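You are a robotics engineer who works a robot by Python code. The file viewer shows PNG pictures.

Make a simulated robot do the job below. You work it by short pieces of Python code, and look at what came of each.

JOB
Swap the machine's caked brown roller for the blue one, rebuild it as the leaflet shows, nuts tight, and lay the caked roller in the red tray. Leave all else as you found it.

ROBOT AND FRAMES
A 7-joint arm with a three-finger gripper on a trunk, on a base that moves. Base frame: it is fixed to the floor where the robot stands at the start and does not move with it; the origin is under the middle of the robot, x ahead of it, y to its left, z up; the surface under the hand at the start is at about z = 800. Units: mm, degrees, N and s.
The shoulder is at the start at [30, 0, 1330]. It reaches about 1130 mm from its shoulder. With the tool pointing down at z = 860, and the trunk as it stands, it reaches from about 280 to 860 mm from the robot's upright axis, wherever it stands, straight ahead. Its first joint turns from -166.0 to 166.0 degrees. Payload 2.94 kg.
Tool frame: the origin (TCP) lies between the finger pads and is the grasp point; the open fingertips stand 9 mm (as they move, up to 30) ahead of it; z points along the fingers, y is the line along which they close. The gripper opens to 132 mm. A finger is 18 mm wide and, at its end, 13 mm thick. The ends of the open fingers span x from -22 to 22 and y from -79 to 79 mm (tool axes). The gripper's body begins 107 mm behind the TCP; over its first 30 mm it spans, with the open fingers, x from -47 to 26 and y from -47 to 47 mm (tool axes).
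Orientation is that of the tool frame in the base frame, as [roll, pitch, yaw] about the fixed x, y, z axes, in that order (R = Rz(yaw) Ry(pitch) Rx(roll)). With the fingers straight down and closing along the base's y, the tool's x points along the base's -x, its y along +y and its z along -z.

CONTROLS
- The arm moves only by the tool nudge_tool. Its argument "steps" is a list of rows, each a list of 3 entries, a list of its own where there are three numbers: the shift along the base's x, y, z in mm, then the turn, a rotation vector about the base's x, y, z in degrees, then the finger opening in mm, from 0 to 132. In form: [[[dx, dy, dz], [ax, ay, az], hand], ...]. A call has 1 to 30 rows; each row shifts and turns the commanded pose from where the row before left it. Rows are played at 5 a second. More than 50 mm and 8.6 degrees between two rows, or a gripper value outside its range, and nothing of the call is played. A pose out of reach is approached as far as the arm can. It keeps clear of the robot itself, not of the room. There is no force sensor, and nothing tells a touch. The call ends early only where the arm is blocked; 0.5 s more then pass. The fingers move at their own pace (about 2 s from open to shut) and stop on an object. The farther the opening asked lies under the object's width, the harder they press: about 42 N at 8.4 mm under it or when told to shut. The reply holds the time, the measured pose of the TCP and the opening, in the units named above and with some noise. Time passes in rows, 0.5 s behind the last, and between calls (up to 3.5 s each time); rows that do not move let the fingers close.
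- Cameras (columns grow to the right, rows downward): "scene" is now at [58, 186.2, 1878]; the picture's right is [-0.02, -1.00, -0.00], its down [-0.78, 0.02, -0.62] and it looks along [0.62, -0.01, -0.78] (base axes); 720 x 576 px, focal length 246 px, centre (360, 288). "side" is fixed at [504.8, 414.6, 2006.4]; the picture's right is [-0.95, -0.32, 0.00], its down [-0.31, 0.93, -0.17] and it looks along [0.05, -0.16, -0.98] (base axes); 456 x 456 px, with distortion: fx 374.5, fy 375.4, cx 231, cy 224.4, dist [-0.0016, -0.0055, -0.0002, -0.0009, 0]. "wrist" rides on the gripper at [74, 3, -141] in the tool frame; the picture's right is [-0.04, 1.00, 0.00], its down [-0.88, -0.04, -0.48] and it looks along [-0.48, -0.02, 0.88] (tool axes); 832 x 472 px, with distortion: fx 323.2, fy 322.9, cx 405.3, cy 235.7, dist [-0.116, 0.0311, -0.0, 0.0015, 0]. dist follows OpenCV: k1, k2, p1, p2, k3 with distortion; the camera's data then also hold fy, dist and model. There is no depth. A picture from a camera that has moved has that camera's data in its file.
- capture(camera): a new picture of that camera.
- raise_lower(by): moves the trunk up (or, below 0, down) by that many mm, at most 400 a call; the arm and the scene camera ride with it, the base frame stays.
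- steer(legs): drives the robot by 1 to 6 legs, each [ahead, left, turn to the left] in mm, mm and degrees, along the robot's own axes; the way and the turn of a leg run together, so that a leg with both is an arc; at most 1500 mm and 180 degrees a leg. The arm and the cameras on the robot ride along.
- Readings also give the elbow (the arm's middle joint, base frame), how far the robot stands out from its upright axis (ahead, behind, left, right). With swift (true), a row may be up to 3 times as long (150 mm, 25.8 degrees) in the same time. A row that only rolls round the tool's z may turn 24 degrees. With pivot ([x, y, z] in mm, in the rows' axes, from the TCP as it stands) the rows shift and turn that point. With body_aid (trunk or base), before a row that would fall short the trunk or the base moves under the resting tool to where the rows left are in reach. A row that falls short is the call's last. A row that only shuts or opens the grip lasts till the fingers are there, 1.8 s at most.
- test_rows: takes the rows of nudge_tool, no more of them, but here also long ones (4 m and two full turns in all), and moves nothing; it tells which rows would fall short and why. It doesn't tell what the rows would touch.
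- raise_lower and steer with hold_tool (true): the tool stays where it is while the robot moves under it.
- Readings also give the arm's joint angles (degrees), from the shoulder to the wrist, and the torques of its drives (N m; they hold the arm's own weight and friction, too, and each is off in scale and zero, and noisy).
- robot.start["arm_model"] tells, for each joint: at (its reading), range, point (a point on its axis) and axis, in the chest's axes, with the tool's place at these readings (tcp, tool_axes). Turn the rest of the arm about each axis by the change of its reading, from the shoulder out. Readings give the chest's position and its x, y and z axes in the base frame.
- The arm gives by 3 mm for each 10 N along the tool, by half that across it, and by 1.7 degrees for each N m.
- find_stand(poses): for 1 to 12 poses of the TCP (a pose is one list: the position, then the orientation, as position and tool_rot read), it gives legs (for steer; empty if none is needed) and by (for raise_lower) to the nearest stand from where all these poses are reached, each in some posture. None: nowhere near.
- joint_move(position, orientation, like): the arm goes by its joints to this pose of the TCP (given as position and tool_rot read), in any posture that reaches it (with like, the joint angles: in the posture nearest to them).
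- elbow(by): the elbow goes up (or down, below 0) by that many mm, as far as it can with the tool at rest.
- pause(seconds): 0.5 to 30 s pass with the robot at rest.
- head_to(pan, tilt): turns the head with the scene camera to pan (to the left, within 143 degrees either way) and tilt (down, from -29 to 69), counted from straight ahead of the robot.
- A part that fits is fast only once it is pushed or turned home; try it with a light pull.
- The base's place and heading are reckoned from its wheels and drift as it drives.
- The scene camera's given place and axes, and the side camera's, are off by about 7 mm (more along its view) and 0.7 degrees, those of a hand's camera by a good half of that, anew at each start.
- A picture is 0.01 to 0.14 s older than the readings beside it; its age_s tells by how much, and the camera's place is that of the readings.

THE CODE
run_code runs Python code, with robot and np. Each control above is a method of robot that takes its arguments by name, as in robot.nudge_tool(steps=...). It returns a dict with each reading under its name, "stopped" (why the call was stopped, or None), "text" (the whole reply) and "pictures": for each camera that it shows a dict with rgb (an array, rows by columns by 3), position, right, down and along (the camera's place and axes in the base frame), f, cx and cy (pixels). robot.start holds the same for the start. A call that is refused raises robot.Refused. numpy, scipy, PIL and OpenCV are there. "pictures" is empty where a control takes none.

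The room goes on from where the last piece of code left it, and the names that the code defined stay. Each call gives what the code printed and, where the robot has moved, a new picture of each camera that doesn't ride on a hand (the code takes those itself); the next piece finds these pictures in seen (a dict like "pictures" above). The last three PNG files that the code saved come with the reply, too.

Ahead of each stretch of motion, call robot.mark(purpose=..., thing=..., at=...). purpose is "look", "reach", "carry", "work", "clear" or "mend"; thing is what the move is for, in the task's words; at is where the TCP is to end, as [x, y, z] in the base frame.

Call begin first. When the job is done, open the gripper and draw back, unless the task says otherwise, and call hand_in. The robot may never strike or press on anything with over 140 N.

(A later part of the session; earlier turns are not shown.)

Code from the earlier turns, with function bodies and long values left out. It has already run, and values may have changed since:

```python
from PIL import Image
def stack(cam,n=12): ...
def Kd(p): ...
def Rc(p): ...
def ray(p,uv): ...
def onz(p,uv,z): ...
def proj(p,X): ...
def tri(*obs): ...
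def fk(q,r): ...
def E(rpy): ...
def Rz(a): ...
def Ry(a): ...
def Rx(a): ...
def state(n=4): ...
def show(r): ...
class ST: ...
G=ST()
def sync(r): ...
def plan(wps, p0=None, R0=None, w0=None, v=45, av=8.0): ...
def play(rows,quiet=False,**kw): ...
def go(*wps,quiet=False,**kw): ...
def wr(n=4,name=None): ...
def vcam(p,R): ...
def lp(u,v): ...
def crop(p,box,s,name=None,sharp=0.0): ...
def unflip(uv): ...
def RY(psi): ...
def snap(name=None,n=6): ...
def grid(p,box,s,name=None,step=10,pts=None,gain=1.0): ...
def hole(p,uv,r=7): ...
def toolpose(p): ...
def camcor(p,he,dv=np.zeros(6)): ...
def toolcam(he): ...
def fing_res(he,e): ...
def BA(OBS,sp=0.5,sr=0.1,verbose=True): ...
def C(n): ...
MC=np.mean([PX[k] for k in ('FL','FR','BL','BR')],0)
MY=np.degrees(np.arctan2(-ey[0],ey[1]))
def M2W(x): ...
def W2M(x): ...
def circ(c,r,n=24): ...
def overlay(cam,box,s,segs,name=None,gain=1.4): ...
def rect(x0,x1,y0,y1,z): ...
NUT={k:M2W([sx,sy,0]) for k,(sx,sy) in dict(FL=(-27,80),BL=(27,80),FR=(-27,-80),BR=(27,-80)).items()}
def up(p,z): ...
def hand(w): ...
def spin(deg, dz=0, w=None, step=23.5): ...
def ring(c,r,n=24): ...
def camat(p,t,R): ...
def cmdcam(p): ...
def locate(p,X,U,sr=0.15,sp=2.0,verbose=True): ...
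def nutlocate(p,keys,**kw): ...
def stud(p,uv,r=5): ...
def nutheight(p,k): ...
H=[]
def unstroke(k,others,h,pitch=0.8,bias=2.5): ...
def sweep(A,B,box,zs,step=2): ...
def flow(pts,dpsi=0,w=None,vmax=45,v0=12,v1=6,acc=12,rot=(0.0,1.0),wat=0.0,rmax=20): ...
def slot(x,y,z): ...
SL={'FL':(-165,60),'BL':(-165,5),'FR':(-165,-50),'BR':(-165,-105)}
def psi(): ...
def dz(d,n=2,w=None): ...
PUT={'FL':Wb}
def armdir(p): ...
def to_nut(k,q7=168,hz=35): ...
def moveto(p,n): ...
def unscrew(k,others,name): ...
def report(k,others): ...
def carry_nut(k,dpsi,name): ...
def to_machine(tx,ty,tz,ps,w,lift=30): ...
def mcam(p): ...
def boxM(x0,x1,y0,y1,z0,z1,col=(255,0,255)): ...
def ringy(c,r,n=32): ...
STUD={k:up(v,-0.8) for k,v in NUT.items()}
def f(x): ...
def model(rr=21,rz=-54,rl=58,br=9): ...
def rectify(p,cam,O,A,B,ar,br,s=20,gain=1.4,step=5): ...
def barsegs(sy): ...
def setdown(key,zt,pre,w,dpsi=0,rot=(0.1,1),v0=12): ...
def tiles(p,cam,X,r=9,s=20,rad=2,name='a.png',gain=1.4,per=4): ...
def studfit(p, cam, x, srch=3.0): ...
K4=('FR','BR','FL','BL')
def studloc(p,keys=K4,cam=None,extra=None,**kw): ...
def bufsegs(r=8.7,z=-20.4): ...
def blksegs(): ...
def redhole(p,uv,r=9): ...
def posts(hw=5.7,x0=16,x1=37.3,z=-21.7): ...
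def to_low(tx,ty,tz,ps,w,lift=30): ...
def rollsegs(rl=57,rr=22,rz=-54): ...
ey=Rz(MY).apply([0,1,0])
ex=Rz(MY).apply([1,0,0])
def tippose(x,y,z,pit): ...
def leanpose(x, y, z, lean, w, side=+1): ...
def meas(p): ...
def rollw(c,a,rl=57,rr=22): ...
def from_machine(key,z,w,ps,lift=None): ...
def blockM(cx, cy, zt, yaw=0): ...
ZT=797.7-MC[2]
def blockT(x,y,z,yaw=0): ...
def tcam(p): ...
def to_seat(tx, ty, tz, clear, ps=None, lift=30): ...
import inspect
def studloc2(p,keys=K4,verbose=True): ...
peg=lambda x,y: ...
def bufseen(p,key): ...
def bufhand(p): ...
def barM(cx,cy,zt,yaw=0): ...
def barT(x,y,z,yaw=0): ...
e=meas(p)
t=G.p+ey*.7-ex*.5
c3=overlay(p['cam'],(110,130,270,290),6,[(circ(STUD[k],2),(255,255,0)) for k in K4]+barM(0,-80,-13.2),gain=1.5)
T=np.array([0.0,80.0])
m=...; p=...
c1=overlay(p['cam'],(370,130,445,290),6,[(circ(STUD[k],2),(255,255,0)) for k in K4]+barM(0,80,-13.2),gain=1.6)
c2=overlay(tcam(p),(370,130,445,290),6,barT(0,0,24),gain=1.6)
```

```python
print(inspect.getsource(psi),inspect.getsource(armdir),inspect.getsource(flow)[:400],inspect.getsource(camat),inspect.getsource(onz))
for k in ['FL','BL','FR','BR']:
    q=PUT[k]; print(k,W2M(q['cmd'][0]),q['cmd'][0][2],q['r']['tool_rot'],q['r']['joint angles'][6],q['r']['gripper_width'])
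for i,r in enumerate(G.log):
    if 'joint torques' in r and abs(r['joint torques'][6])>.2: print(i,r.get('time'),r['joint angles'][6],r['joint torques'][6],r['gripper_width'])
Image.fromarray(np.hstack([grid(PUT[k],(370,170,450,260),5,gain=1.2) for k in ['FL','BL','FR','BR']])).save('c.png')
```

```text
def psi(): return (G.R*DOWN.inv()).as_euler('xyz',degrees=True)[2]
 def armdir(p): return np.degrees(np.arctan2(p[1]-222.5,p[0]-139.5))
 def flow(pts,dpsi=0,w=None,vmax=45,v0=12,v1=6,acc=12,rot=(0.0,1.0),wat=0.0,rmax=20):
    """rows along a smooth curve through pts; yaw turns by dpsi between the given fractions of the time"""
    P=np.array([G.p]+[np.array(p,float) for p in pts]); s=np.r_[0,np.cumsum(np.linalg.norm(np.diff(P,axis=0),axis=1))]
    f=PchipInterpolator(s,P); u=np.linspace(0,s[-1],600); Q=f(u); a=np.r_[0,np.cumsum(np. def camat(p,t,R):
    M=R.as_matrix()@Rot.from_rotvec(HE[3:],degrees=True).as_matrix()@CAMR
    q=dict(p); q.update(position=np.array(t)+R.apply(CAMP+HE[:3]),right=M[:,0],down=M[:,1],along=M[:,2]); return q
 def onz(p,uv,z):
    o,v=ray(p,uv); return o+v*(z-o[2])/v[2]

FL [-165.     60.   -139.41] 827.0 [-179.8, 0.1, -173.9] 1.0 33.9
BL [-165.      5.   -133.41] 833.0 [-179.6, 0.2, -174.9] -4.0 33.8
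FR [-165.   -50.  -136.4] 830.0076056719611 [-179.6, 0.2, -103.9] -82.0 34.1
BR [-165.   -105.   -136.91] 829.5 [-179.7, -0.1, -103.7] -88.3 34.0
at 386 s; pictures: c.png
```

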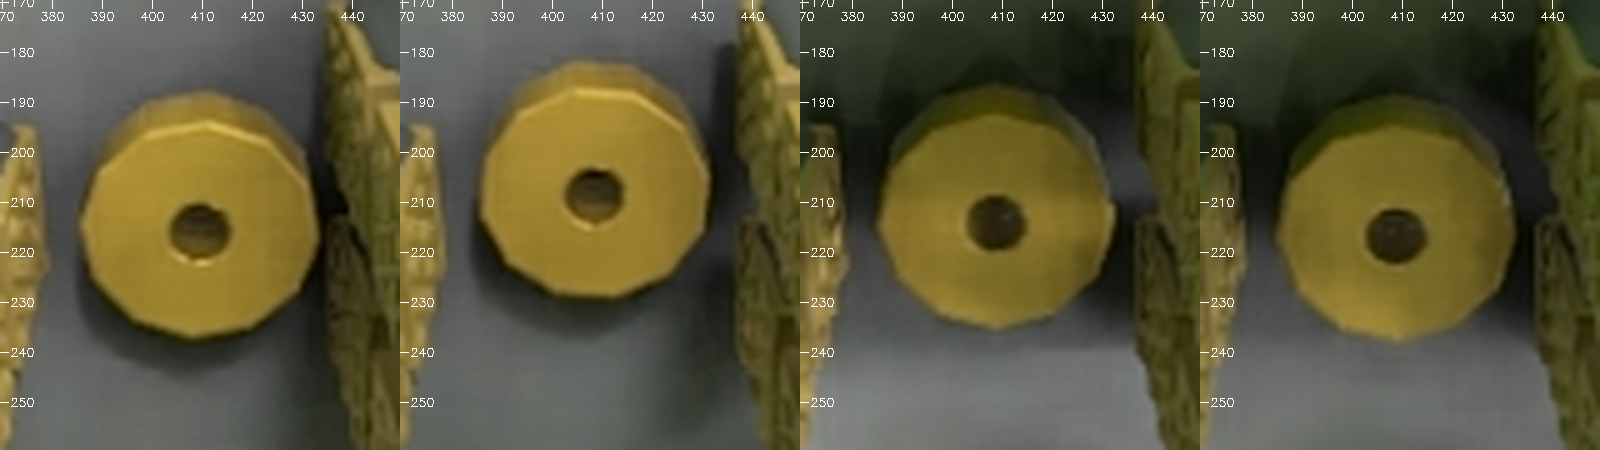

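```python
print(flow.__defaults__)
d=list(flow.__defaults__); d[-1]=8.4; flow.__defaults__=tuple(d)
def armdir(p): return np.degrees(np.arctan2(p[1]-233,p[0]-142))
robot.mark(purpose='clear',thing='left bar',at=M2W([0,80,32]).tolist())
play(dz(-.7,1)+hand(30))
p=snap(); m=studloc2(p); Xi=p
c1=overlay(p['cam'],(370,130,445,290),5,barM(0,80,-13.2),gain=1.6)
robot.mark(purpose='reach',thing='first yellow nut',at=slot(*SL['FL'],830).tolist())
from_machine('FL',845,34,66)
def nutseen(p,key):
    cam=cmdcam(p); e=meas(p); top=slot(*SL[key],810-e[2]); u=hole(p,proj(cam,top)[0],9)
    X=onz(cam,u,top[2]); print('meas',e,'uv',u,'nut in cmd frame',W2M(X)); return X,u
p=snap(); X,u=nutseen(p,'FL')
Image.fromarray(np.hstack([c1,grid(p,(330,130,490,290),5,pts=[u],gain=1.2)])).save('c.png')
```

```text
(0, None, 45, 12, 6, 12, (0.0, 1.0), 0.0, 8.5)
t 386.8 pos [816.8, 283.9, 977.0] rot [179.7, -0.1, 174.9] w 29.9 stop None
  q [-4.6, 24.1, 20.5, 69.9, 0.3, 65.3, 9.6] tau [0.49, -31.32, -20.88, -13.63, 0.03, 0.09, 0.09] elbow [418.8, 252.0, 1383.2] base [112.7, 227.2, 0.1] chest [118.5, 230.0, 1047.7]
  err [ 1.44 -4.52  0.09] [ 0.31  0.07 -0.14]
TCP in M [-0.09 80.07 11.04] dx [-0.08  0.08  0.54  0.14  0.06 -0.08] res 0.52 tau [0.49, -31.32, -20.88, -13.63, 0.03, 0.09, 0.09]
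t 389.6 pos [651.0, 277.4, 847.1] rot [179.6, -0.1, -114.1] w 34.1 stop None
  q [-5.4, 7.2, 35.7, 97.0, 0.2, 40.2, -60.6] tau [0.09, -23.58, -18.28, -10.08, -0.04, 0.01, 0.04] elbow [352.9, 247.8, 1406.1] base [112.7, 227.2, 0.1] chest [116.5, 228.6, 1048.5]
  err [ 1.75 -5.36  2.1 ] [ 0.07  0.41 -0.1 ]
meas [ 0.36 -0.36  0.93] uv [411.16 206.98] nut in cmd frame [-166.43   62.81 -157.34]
at 390 s; pictures: scene, side, c.png
```

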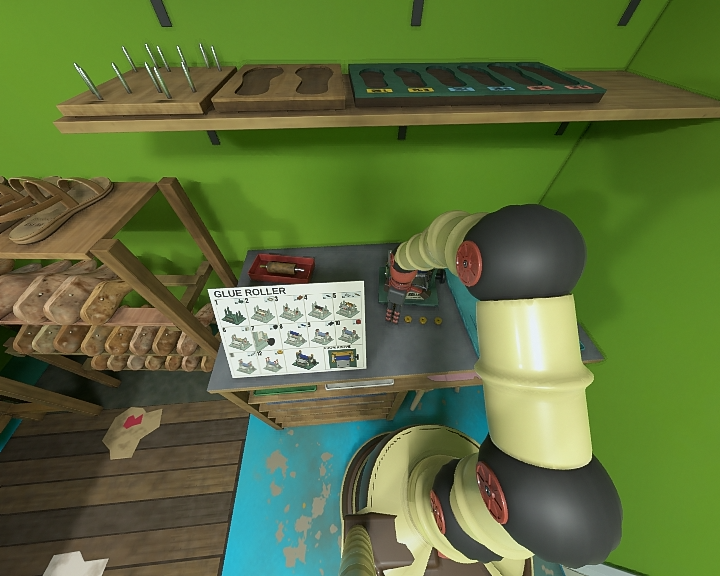

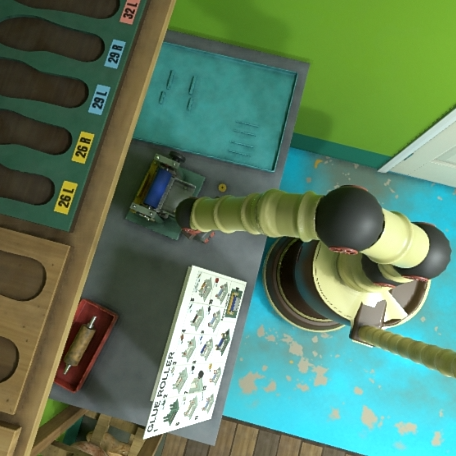

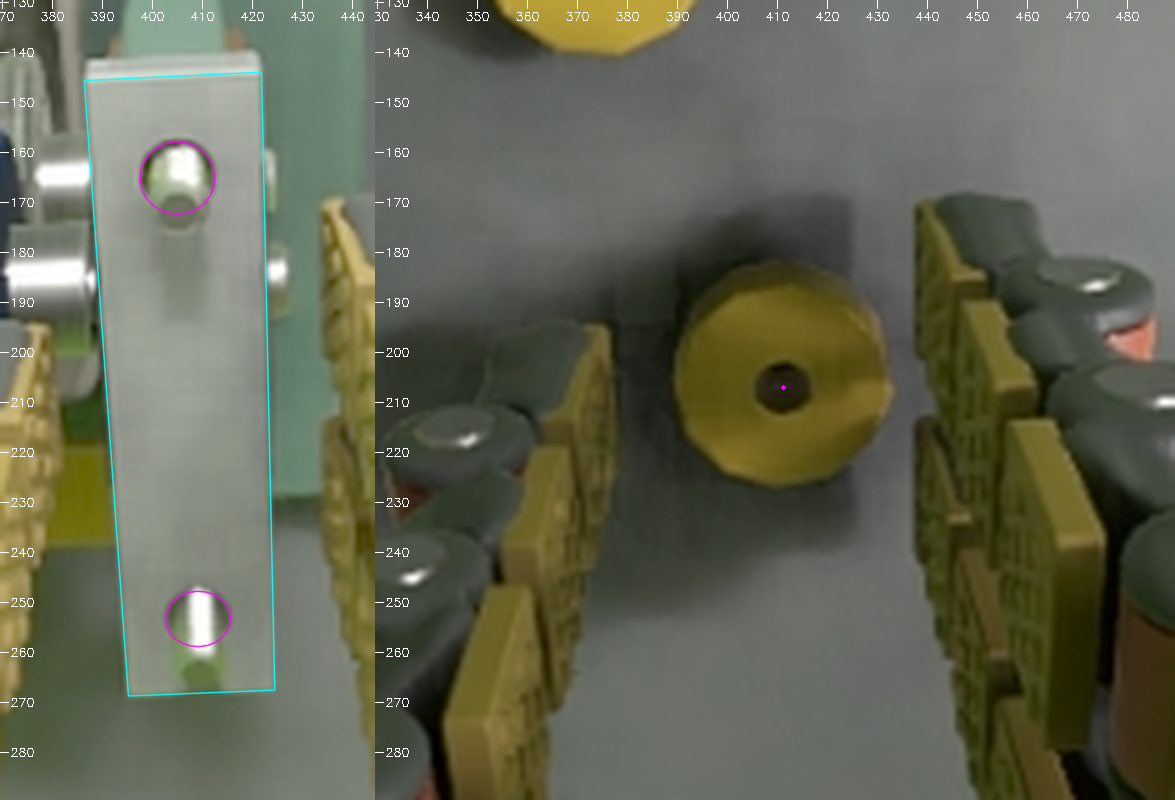

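```python
def nuthand(p,zt):
    u=hole(p,(407.5,214.9),10); X=onz(tcam(p),u,zt); print('in-hand uv',u,'tool',X); return X
G.p=G.p+[0,0,.8]
t=X.copy(); t[2]=830.2
play(flow([t],v0=8,v1=4)+hand(14))
p=snap(); Xh=p; e=meas(p); print(e); ZN=G.p[2]+e[2]-809.8; nh=nuthand(p,ZN)
k='FL'; n=W2M(NUT[k])
robot.mark(purpose='carry',thing='first yellow nut',at=up(NUT[k],23).tolist())
to_seat(n[0],n[1],36,43,ps=armdir(NUT[k])+167)
p=snap(); m=studloc2(p,['BL','FR','BR']); nh=nuthand(p,ZN)
tiles(p,p['cam'],[STUD[j] for j in ['BL','FR','BR']],name='c.png'); Image.fromarray(p['rgb']).save('d.png')
```

```text
t 391.3 pos [651.2, 280.2, 831.8] rot [-179.9, -0.1, -114.2] w 24.4 stop None
  q [-5.9, 8.0, 36.7, 97.1, 0.0, 37.9, -60.0] tau [0.13, -23.92, -17.28, -9.69, -0.06, 0.1, 0.04] elbow [362.2, 251.5, 1402.8] base [112.7, 227.2, 0.1] chest [116.5, 228.6, 1048.5]
  err [ 3.13 -5.48  1.6 ] [-0.13 -0.05 -0.2 ]
[ 0.44 -1.2   0.78]
in-hand uv [408.85 213.9 ] tool [ 0.18  0.83 21.18]
t 395.0 pos [791.4, 285.6, 1003.7] rot [179.6, 0.0, -7.8] w 24.4 stop None
  q [-5.3, 19.5, 20.7, 73.4, -0.3, 66.1, -166.8] tau [0.36, -29.84, -21.07, -13.18, -0.09, 0.09, 0.02] elbow [390.9, 246.8, 1403.6] base [112.7, 227.2, 0.1] chest [117.5, 229.6, 1049.0]
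  err [ 2.94 -5.15  1.29] [-0.4   0.05  0.09]
TCP in M [-25.74  80.01  37.27] dx [ 1.26 -0.1   1.27 -0.03 -0.03 -0.09] res 0.15 tau [0.36, -29.84, -21.07, -13.18, -0.09, 0.09, 0.02]
in-hand uv [408.53 214.1 ] tool [ 0.06  0.65 21.18]
[397.8  110.64]
[665.4  183.14]
[690.65  89.74]
at 395 s; pictures: scene, side, c.png, d.png
```

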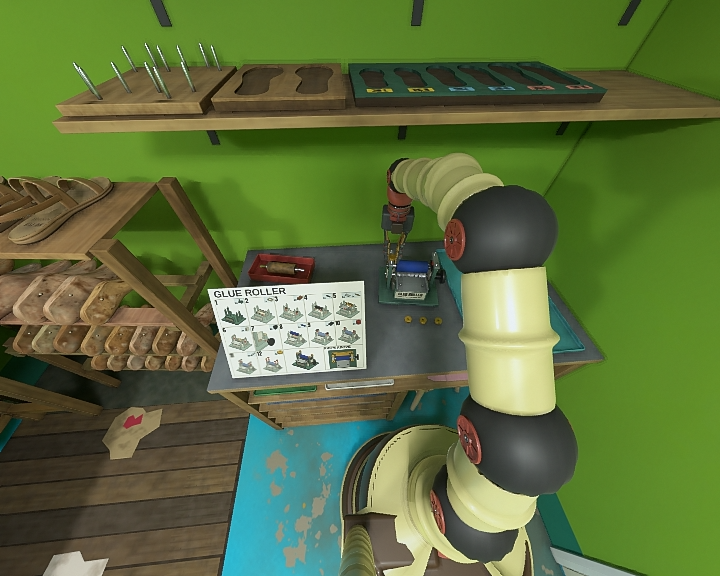

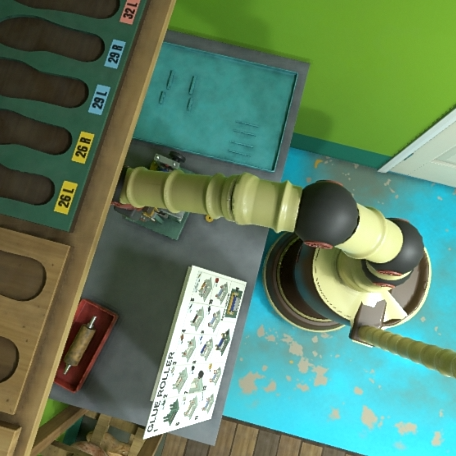

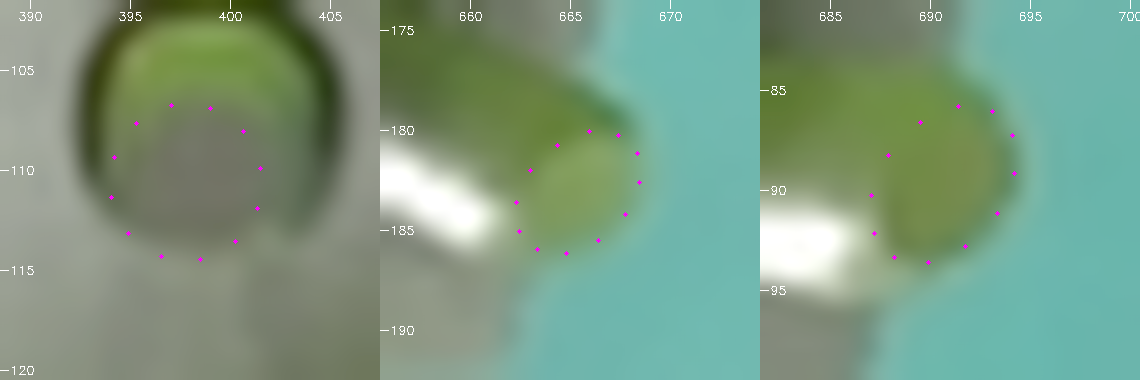

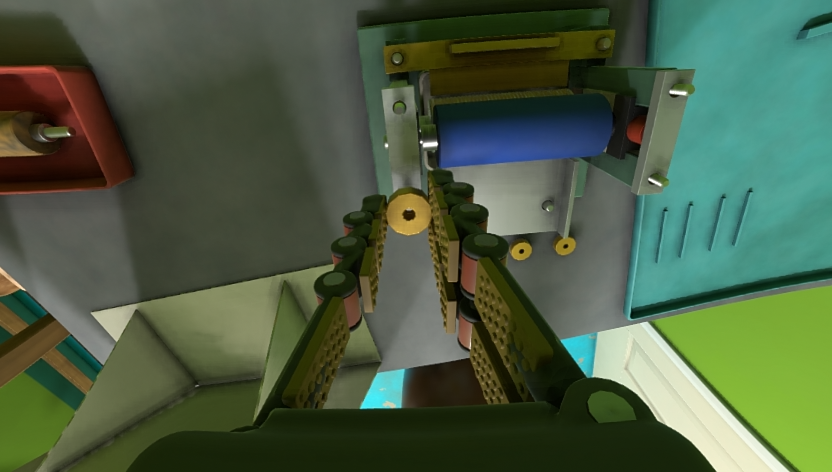

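```python
def nuttarget(k,nh,z): 
    t=NUT[k]-G.R.apply([nh[0],nh[1],0]); t[2]=MC[2]+z; return t
G.p=G.p+p['dx'][:3]
play(moveto(nuttarget(k,nh,34),1))
p=snap(); m=studloc2(p,['BL','FR','BR']); print('off',G.p+p['dx'][:3]-nuttarget(k,nh,34))
G.p=G.p+p['dx'][:3]*.7
play(moveto(nuttarget(k,nh,32.5),1)+dz(-4.5,3))
p=snap(); m=studloc2(p,['BL','FR','BR']); nuthand(p,ZN)
grid(p,(370,170,450,260),10,'c.png',gain=1.3);
```

```text
t 395.6 pos [789.1, 287.6, 1000.1] rot [179.6, 0.0, -7.9] w 24.4 stop None
  q [-5.4, 19.5, 21.0, 73.7, -0.3, 65.6, -166.7] tau [0.37, -29.99, -20.42, -13.5, 0.08, 0.09, 0.03] elbow [394.1, 251.2, 1401.4] base [112.7, 227.2, 0.1] chest [117.7, 229.6, 1049.0]
  err [ 0.61 -3.8  -0.31] [-0.4   0.05 -0.01]
TCP in M [-26.58  81.82  34.12] dx [ 0.55  1.13  0.12 -0.01  0.   -0.05] res 0.5 tau [0.37, -29.99, -20.42, -13.5, 0.08, 0.09, 0.03]
off [0.55 1.13 0.12]
t 396.6 pos [789.0, 287.6, 994.3] rot [179.6, 0.0, -7.9] w 24.4 stop None
  q [-5.3, 19.5, 21.3, 74.1, -0.3, 64.9, -166.8] tau [0.54, -30.51, -21.06, -13.97, -0.04, 0.03, 0.07] elbow [395.0, 249.5, 1403.2] base [112.7, 227.2, 0.1] chest [117.6, 229.6, 1049.0]
  err [ 0.51 -3.8  -0.11] [-0.4   0.05 -0.01]
TCP in M [-27.02  80.37  28.03] dx [-0.01 -0.28  0.03 -0.01 -0.02 -0.09] res 0.12 tau [0.54, -30.51, -21.06, -13.97, -0.04, 0.03, 0.07]
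in-hand uv [408.59 214.33] tool [-0.07  0.67 21.18]
at 397 s; pictures: scene, side, c.png
```

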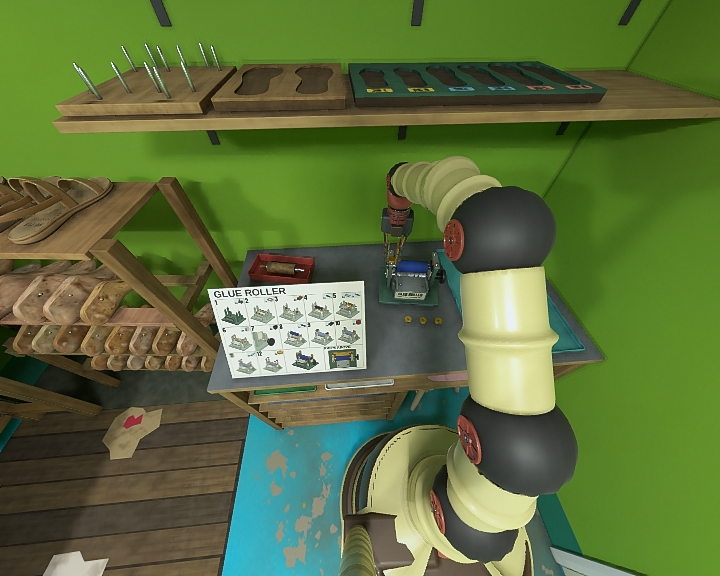

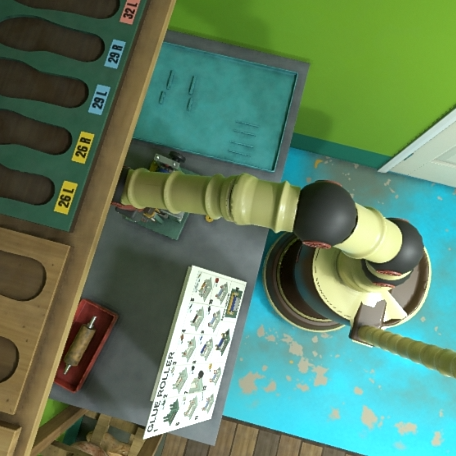

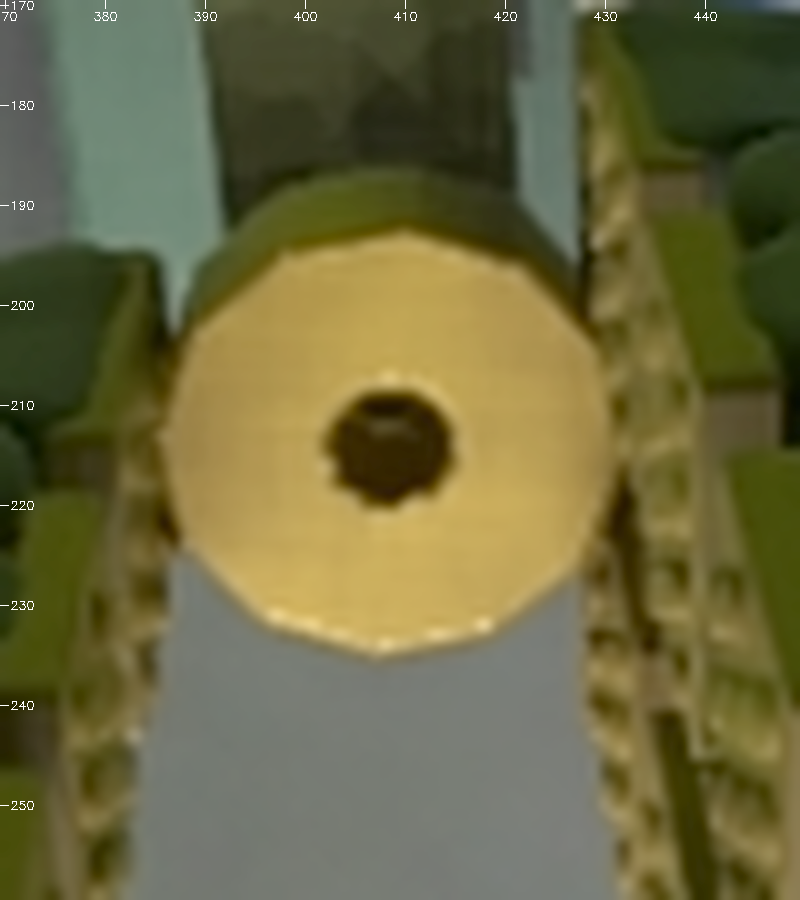

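```python
play(dz(-5,3))
p=snap(); m=studloc2(p,['BL','FR','BR']); nuthand(p,ZN); print(meas(p))
grid(p,(370,170,450,260),10,'c.png',gain=1.3);
```

```text
t 397.4 pos [789.3, 287.6, 990.2] rot [179.7, 0.0, -7.9] w 24.4 stop None
  q [-5.3, 19.4, 21.6, 74.3, -0.1, 64.4, -166.8] tau [0.71, -30.02, -18.76, -11.91, -0.16, 0.49, -0.06] elbow [393.0, 251.5, 1404.4] base [112.7, 227.2, 0.1] chest [117.6, 229.7, 1049.1]
  err [ 0.81 -3.8   0.79] [-0.3   0.04 -0.01]
TCP in M [-27.42  80.67  23.82] dx [-0.39  0.05  0.82 -0.03 -0.04 -0.13] res 0.17 tau [0.71, -30.02, -18.76, -11.91, -0.16, 0.49, -0.06]
in-hand uv [408.67 214.23] tool [-0.01  0.72 21.18]
[-0.63  0.55  0.89]
at 397 s; pictures: scene, side, c.png
```

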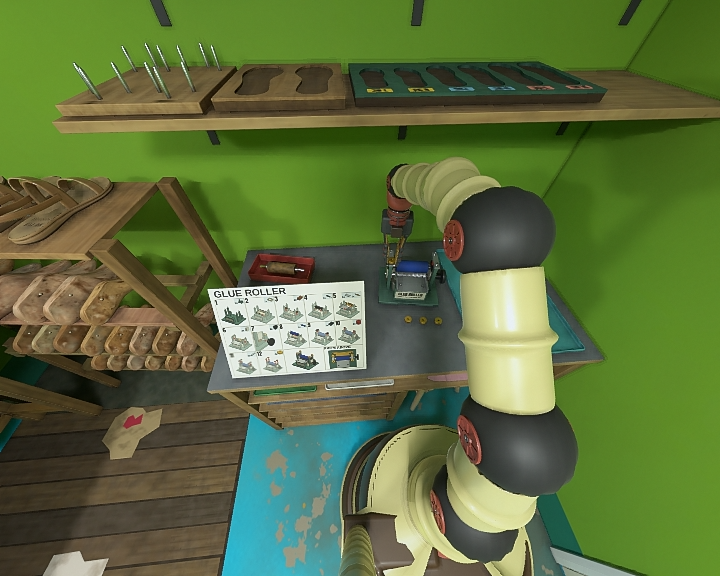

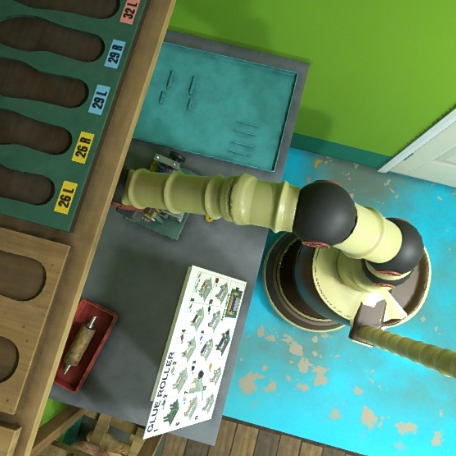

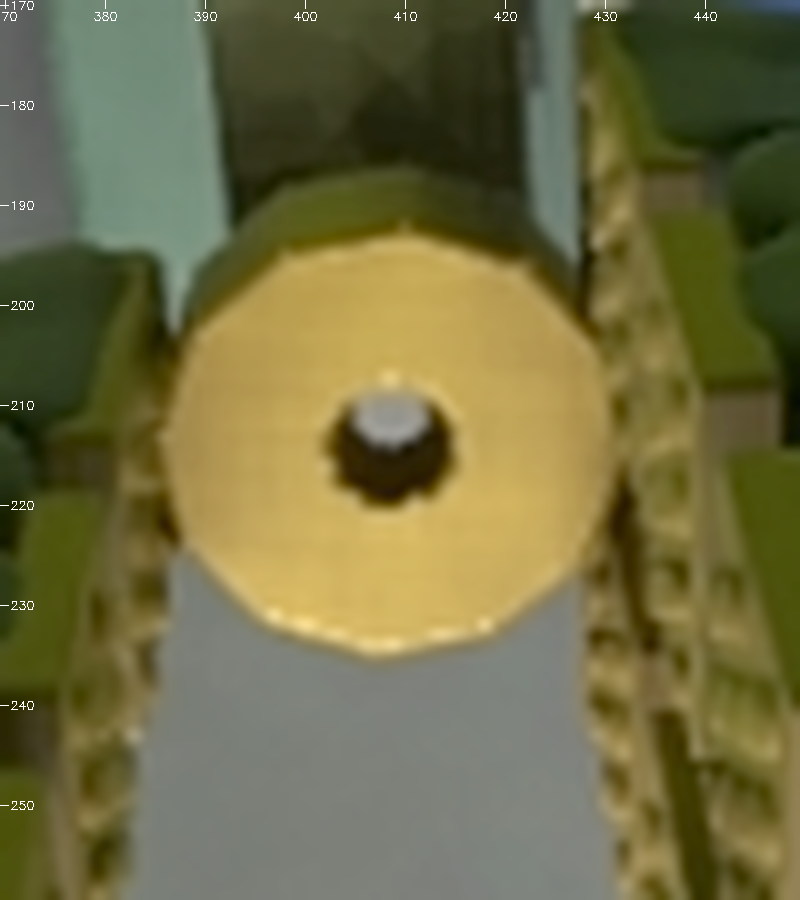

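```python
robot.mark(purpose='work',thing='first yellow nut',at=up(NUT[k],20).tolist())
NP=[p]
c=NUT[k]-G.p; c[2]=0
play([[(c*.8).tolist(),[0,0,-8],14.0]]+spin(-326,-0.75))
p=snap(); NP.append(p); print(meas(p)); nuthand(p,ZN)
m=studloc2(p,['BL','FR','BR'])
Image.fromarray(np.hstack([grid(q,(380,180,440,245),10,gain=1.3) for q in NP])).save('c.png'); Image.fromarray(p['rgb']).save('d.png')
```

```text
t 400.9 pos [789.1, 286.5, 990.5] rot [179.9, 0.2, 18.3] w 24.4 stop None
  q [-5.2, 19.7, 21.6, 74.0, -0.1, 64.7, 166.9] tau [2.17, -25.75, -17.76, -11.63, -0.67, -0.21, -0.04] elbow [394.3, 250.9, 1400.2] base [112.7, 227.2, 0.1] chest [115.9, 228.4, 1048.5]
  err [ 0.63 -4.38  1.84] [-0.16  0.16  0.19]
[-0.35  0.72  1.13]
in-hand uv [408.37 214.34] tool [-0.08  0.55 21.18]
TCP in M [-27.72  80.52  22.92] dx [-0.68  0.45  0.67 -0.01  0.01  0.07] res 0.13 tau [2.17, -25.75, -17.76, -11.63, -0.67, -0.21, -0.04]
at 401 s; pictures: scene, side, c.png, d.png
```

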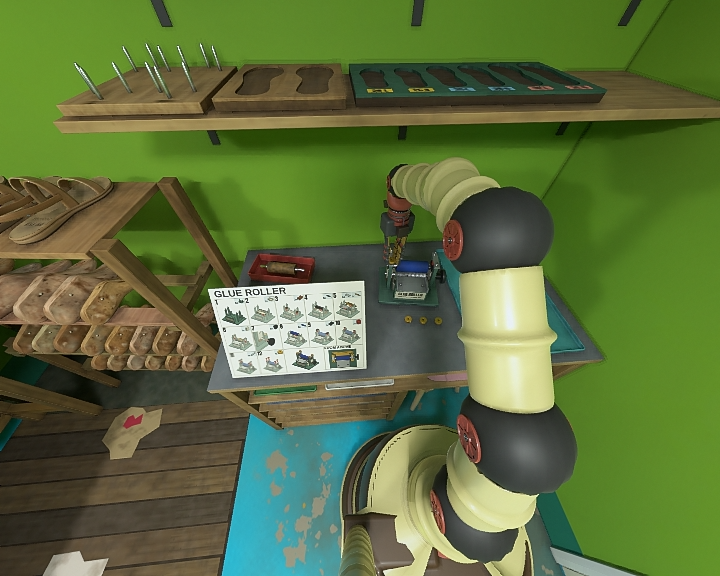

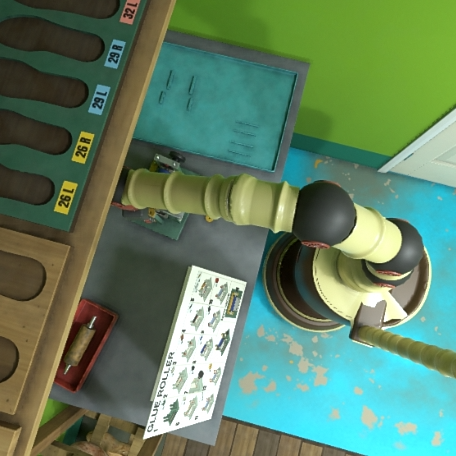

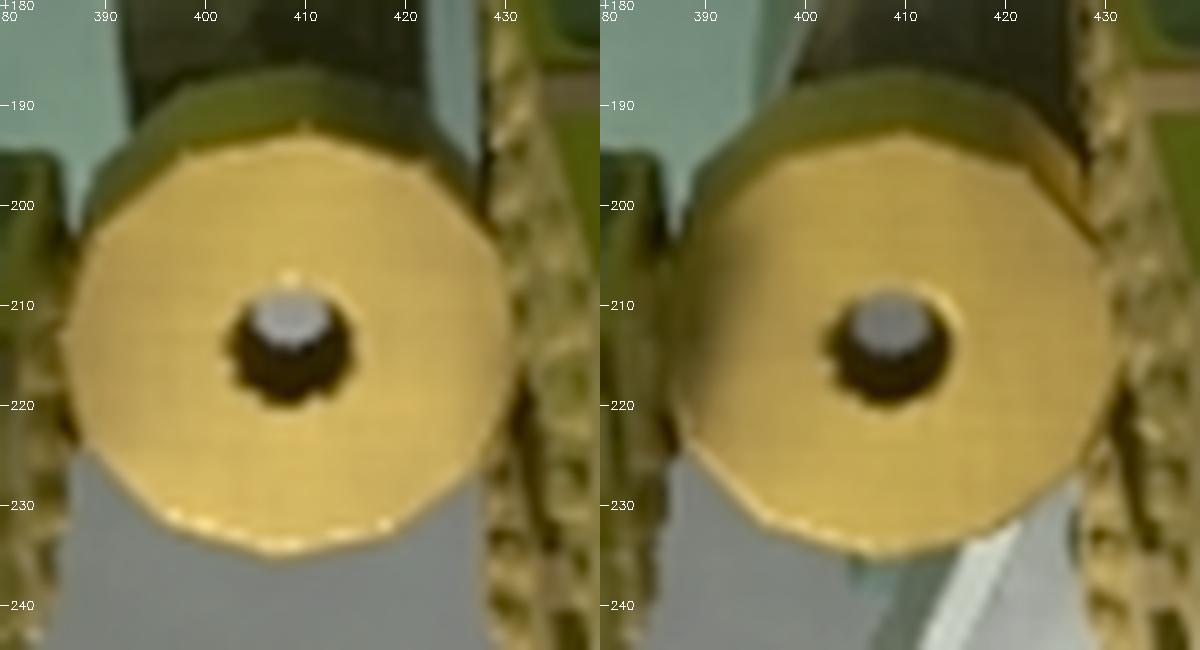

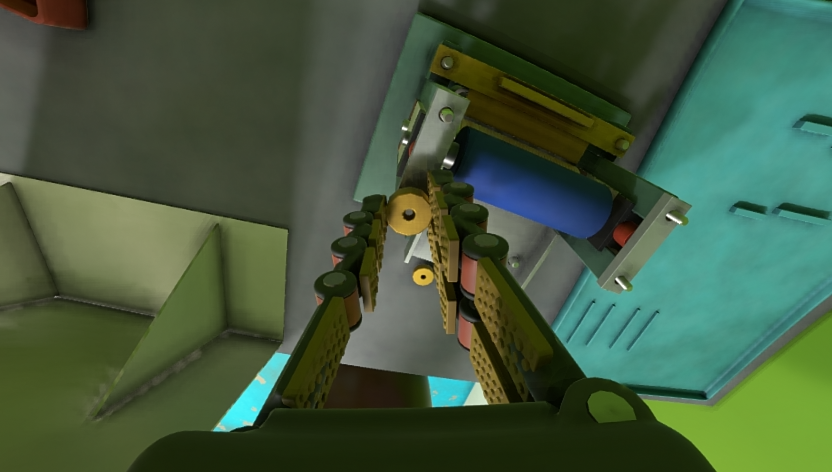

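```python
def regrip(back=330):
    return hand(34)+spin(back,0,34)+hand(14)
def status(others=None,show_=True):
    p=snap(n=4); NP.append(p); u=hole(p,(407.5,214.9),10); r=G.r
    rot=(E(r['tool_rot'])*G.R.inv()).as_rotvec(degrees=True)
    print('t',r['time'] if 'time' in r else '', 'meas',meas(p),'uv',u,'tau',r['joint torques'],'w',r['gripper_width'],'q7',r['joint angles'][6],'roterr',rot)
    return p
def strip(ps,name='c.png'): Image.fromarray(np.hstack([grid(q,(380,182,438,244),6,gain=1.3) for q in ps])).save(name)
TURN=334
for i in range(2):
    play(regrip()+spin(-330,-0.73,14),quiet=True); TURN+=330
    p=status(); m=studloc2(p,['BL','FR','BR'])
    if abs(G.r['joint torques'][6])>.25: break
print(TURN); strip(NP)
```

```text
t  meas [-0.4   0.06 -1.66] uv [407.23 215.68] tau [1.06, -34.26, -24.61, -17.84, -0.23, -0.88, -0.02] w 24.1 q7 167.4 roterr [-0.31  0.32 -0.2 ]
TCP in M [-27.69  79.99  20.  ] dx [-0.69 -0.08 -1.52  0.01  0.04 -0.31] res 0.32 tau [1.06, -34.26, -24.61, -17.84, -0.23, -0.88, -0.02]
t  meas [ 0.56  0.64 -0.76] uv [408.44 216.6 ] tau [2.98, -31.83, -22.6, -15.11, -0.77, 0.11, 0.01] w 24.1 q7 167.3 roterr [-0.19  0.25 -0.5 ]
TCP in M [-26.99  80.45  19.64] dx [ 0.04  0.31 -1.15 -0.    0.02 -0.31] res 0.28 tau [2.98, -31.83, -22.6, -15.11, -0.77, 0.11, 0.01]
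994
at 420 s; pictures: scene, side, c.png
```

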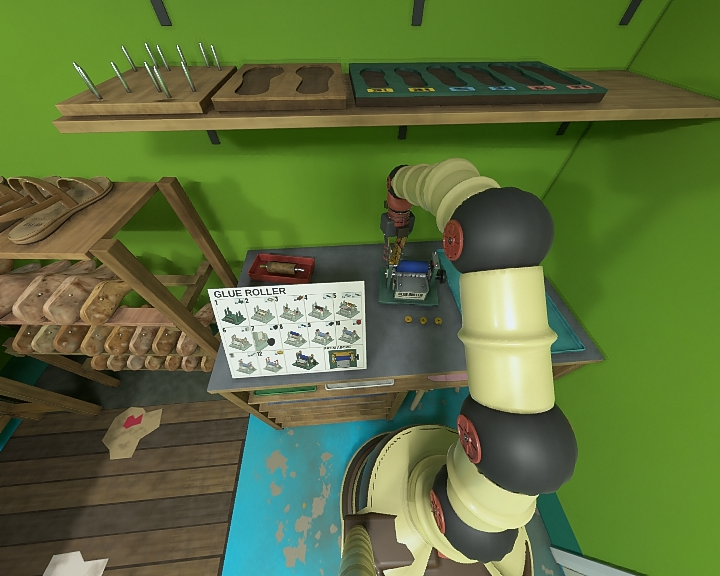

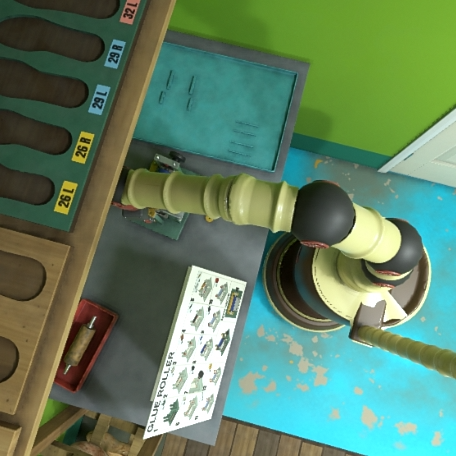

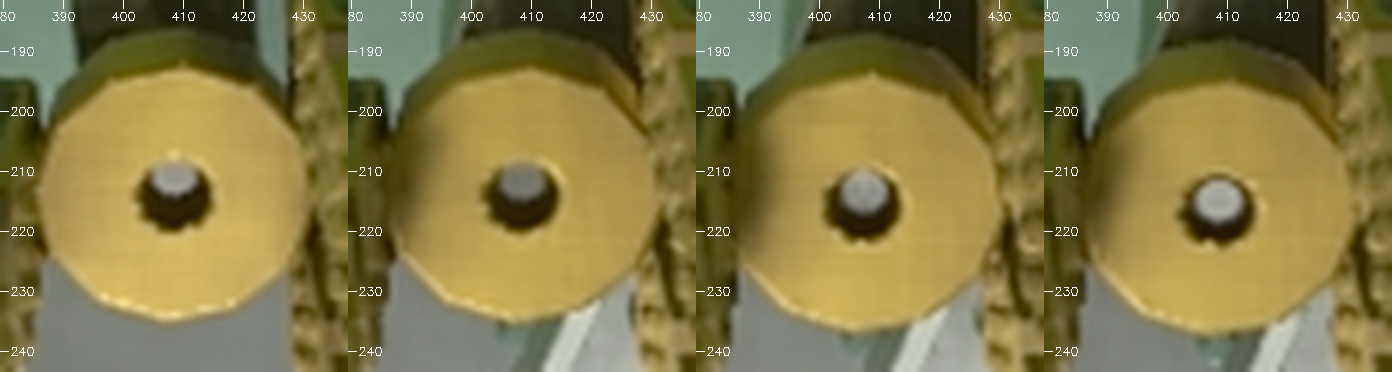

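```python
G.p=G.p+[0,0,-1.0]
play(hand(34)+spin(330,1.0,34)+hand(14)+spin(-188,-0.42,14),quiet=True); TURN+=188
p=status(); print(TURN)
while abs(G.r['joint torques'][6])<.25 and G.r['joint angles'][6]<125:
    play(spin(-47,-0.1),quiet=True); TURN+=47; p=status(); print(TURN)
strip(NP[-5:])
```

```text
t  meas [-0.74 -0.87  0.86] uv [408.92 213.76] tau [0.51, -33.03, -21.69, -12.95, -0.01, 0.92, 0.02] w 24.1 q7 25.0 roterr [ 0.09 -0.35 -0.1 ]
1182
t  meas [-0.05  0.27  1.01] uv [407.87 214.78] tau [0.7, -32.49, -22.43, -14.55, -0.21, -0.18, 0.14] w 24.1 q7 72.2 roterr [-0.24 -0.21 -0.  ]
1229
t  meas [-1.03  0.42  0.92] uv [408.2  214.98] tau [0.83, -31.4, -21.51, -14.8, -0.35, -0.45, 0.08] w 24.1 q7 119.3 roterr [-0.31  0.03 -0.  ]
1276
t  meas [0.14 0.98 0.94] uv [408.46 214.83] tau [2.86, -31.33, -21.03, -13.56, -0.92, -0.15, 0.02] w 24.1 q7 166.0 roterr [-0.16  0.16 -0.01]
1323
at 429 s; pictures: scene, side, c.png
```

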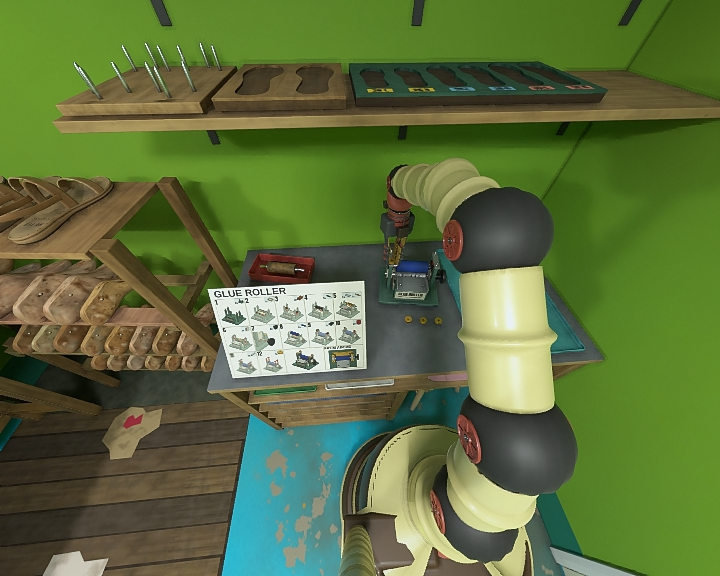

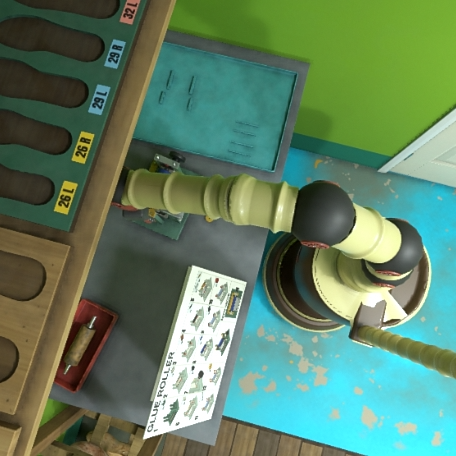

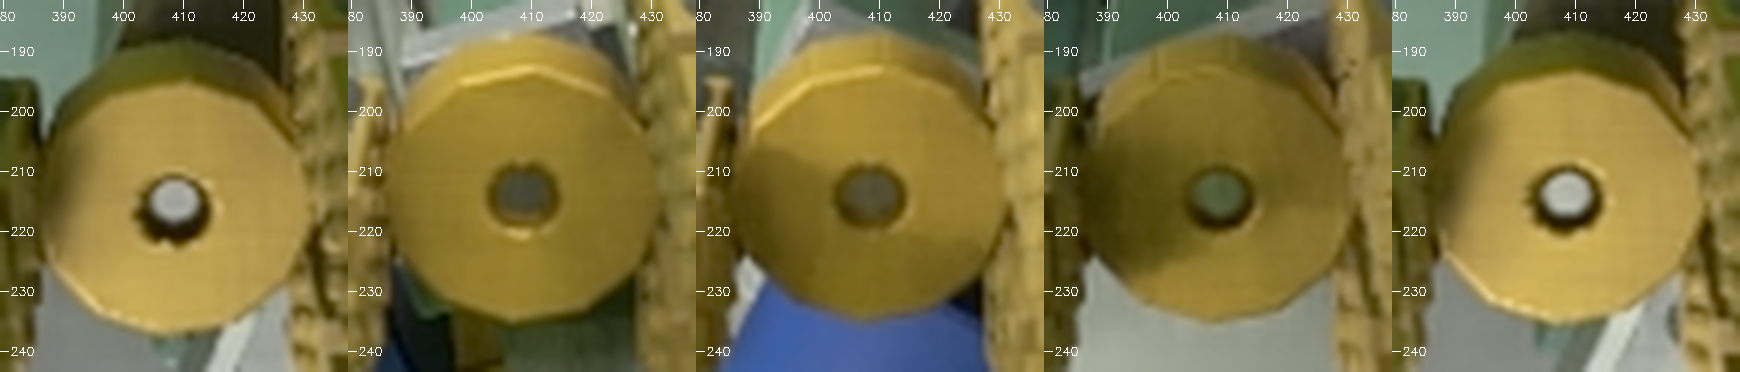

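```python
play(regrip()+spin(-47,-0.1,14),quiet=True); TURN+=47
p=status(); print(TURN)
while abs(G.r['joint torques'][6])<.22 and G.r['joint angles'][6]<125:
    play(spin(-47,-0.1),quiet=True); TURN+=47; p=status(); print(TURN)
strip(NP[-5:])
```

```text
t  meas [-0.89  0.65  1.52] uv [407.5  213.94] tau [2.38, -29.07, -20.12, -13.21, -0.7, -0.07, 0.08] w 24.1 q7 -117.0 roterr [ 0.34  0.21 -0.41]
1370
t  meas [0.36 0.83 1.39] uv [407.6  213.34] tau [0.82, -28.61, -19.54, -12.95, -0.22, 0.27, 0.01] w 24.1 q7 -70.2 roterr [ 0.41 -0.01 -0.  ]
1417
t  meas [-0.62  0.11  0.97] uv [408.54 213.71] tau [3.01, -29.07, -19.25, -12.42, -0.58, 0.18, 0.21] w 24.1 q7 -23.4 roterr [ 0.28 -0.31  0.2 ]
1464
t  meas [-0.38  0.96  1.23] uv [407.22 213.03] tau [2.59, -29.65, -18.71, -10.38, -0.67, 0.8, 0.29] w 24.1 q7 24.0 roterr [ 0.06 -0.44 -0.  ]
1511
at 437 s; pictures: scene, side, c.png
```

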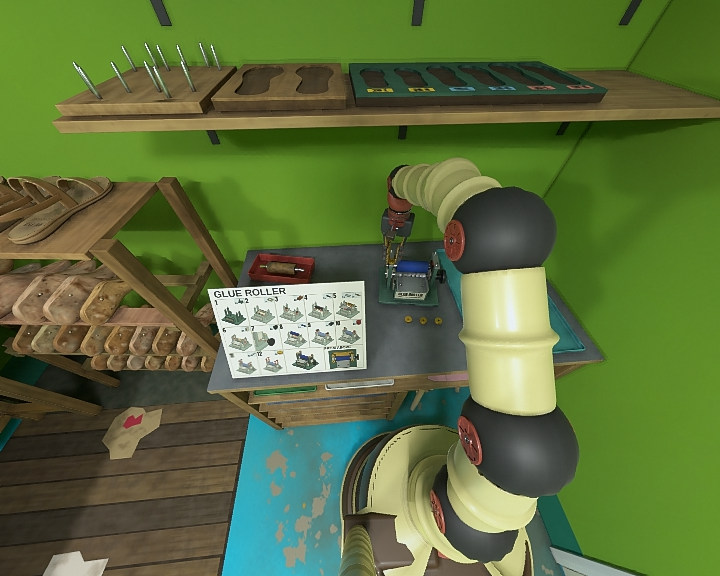

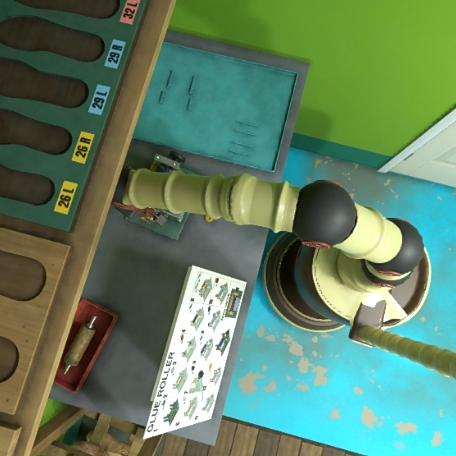

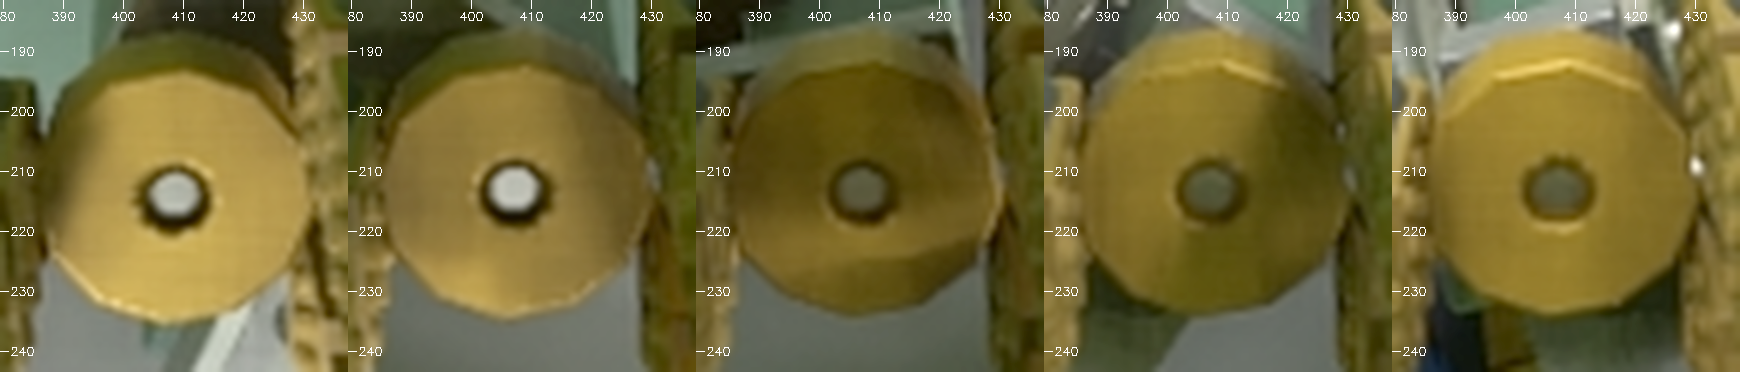

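```python
for i in range(2):
    play(spin(-15,0),quiet=True); TURN+=15; p=status(); print(TURN)
    if abs(G.r['joint torques'][6])>.6: break
Image.fromarray(np.hstack([grid(q,(380,182,438,244),9,gain=1.3) for q in NP[-3:]])).save('c.png')
```

```text
t  meas [-0.5   0.34  1.19] uv [407.03 213.08] tau [2.83, -29.67, -18.98, -11.11, -0.55, 1.02, 0.36] w 24.1 q7 38.7 roterr [-0.11 -0.53  0.3 ]
1526
t  meas [1.24 0.88 1.8 ] uv [406.28 213.45] tau [0.9, -29.68, -19.46, -11.35, -0.07, 0.87, 0.07] w 24.1 q7 54.2 roterr [-0.1  -0.49 -0.1 ]
1541
at 439 s; pictures: scene, side, c.png
```

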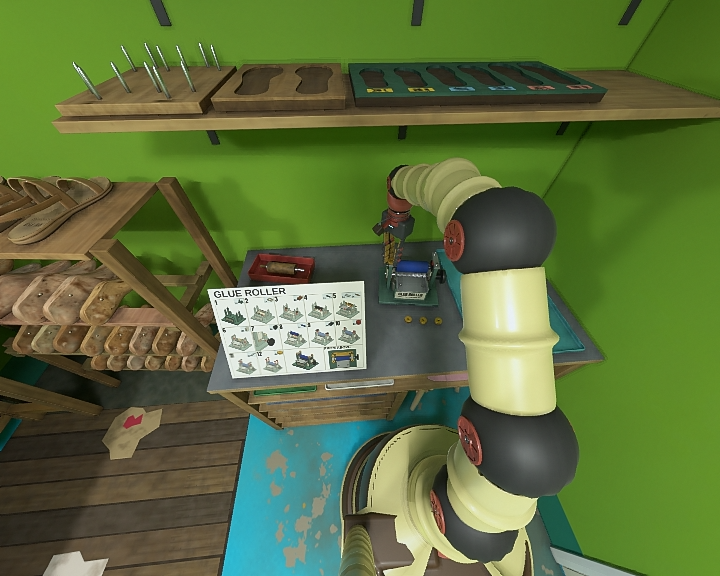

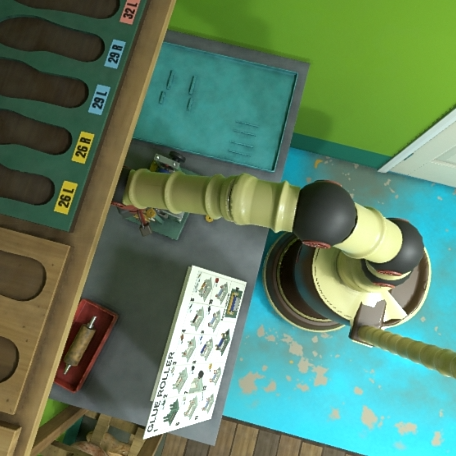

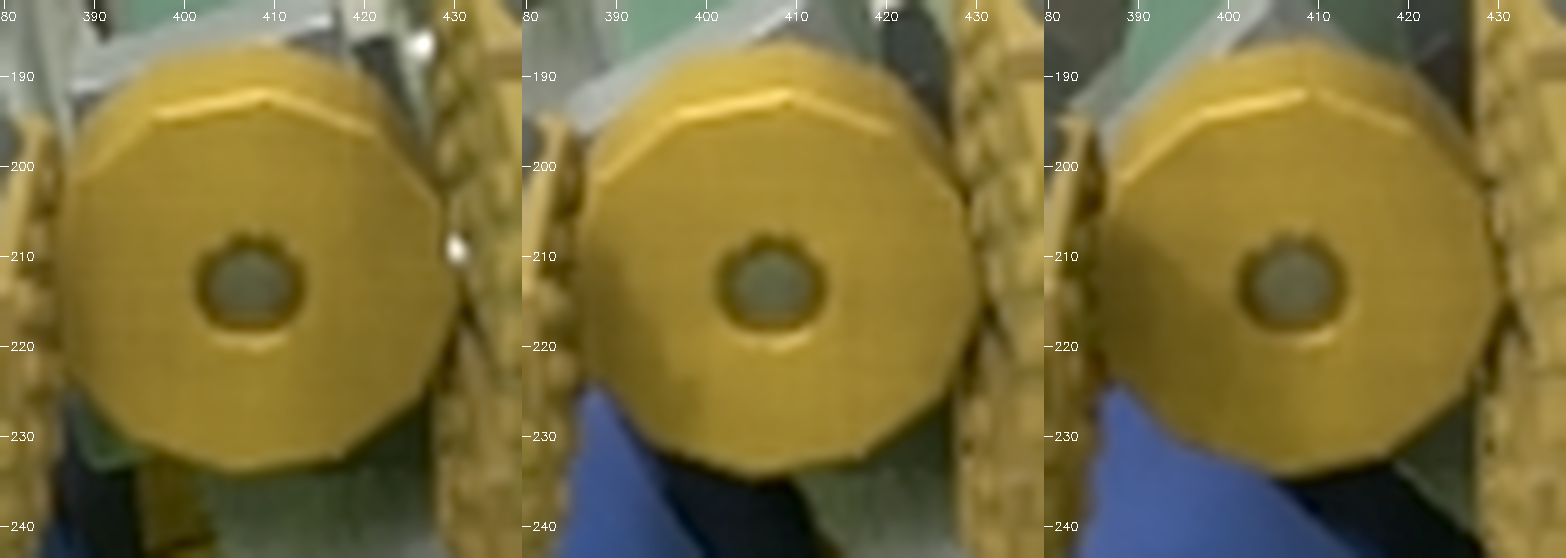

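```python
while G.r['joint angles'][6]<135:
    play(spin(-37.5,-0.05),quiet=True); TURN+=37.5; p=status(); print(TURN)
    if abs(G.r['joint torques'][6])>.45: break
Image.fromarray(np.hstack([grid(q,(380,182,438,244),9,gain=1.3) for q in NP[-3:]])).save('c.png')
print([(round(q['r']['joint angles'][6]),q['r']['gripper_width']) for q in H])
Image.fromarray(np.hstack([grid(q,(392,200,422,230),9,gain=1.3) for q in H[:6]])).save('d.png')
```

```text
t  meas [-1.45  1.2   1.42] uv [407.6  216.14] tau [3.64, -28.89, -19.65, -11.97, -0.82, 0.36, 0.34] w 24.1 q7 91.4 roterr [-0.19 -0.11  0.19]
1578.5
t  meas [1.31 0.92 1.76] uv [406.03 216.28] tau [4.21, -29.07, -18.85, -11.06, -1.09, 1.16, 0.49] w 24.1 q7 128.2 roterr [ 0.19 -0.25  0.59]
1616.0
[(-169, 24.0), (-169, 24.0), (-168, 24.0), (-169, 23.9), (-169, 24.6), (-169, 24.0), (-169, 24.7), (0, 23.8), (-168, 23.9), (-168, 23.9), (-169, 24.5), (-168, 24.1), (-168, 24.4), (-168, 24.3), (-169, 24.1), (-168, 24.4), (-168, 24.2), (-168, 24.4)]
at 440 s; pictures: scene, side, c.png, d.png
```

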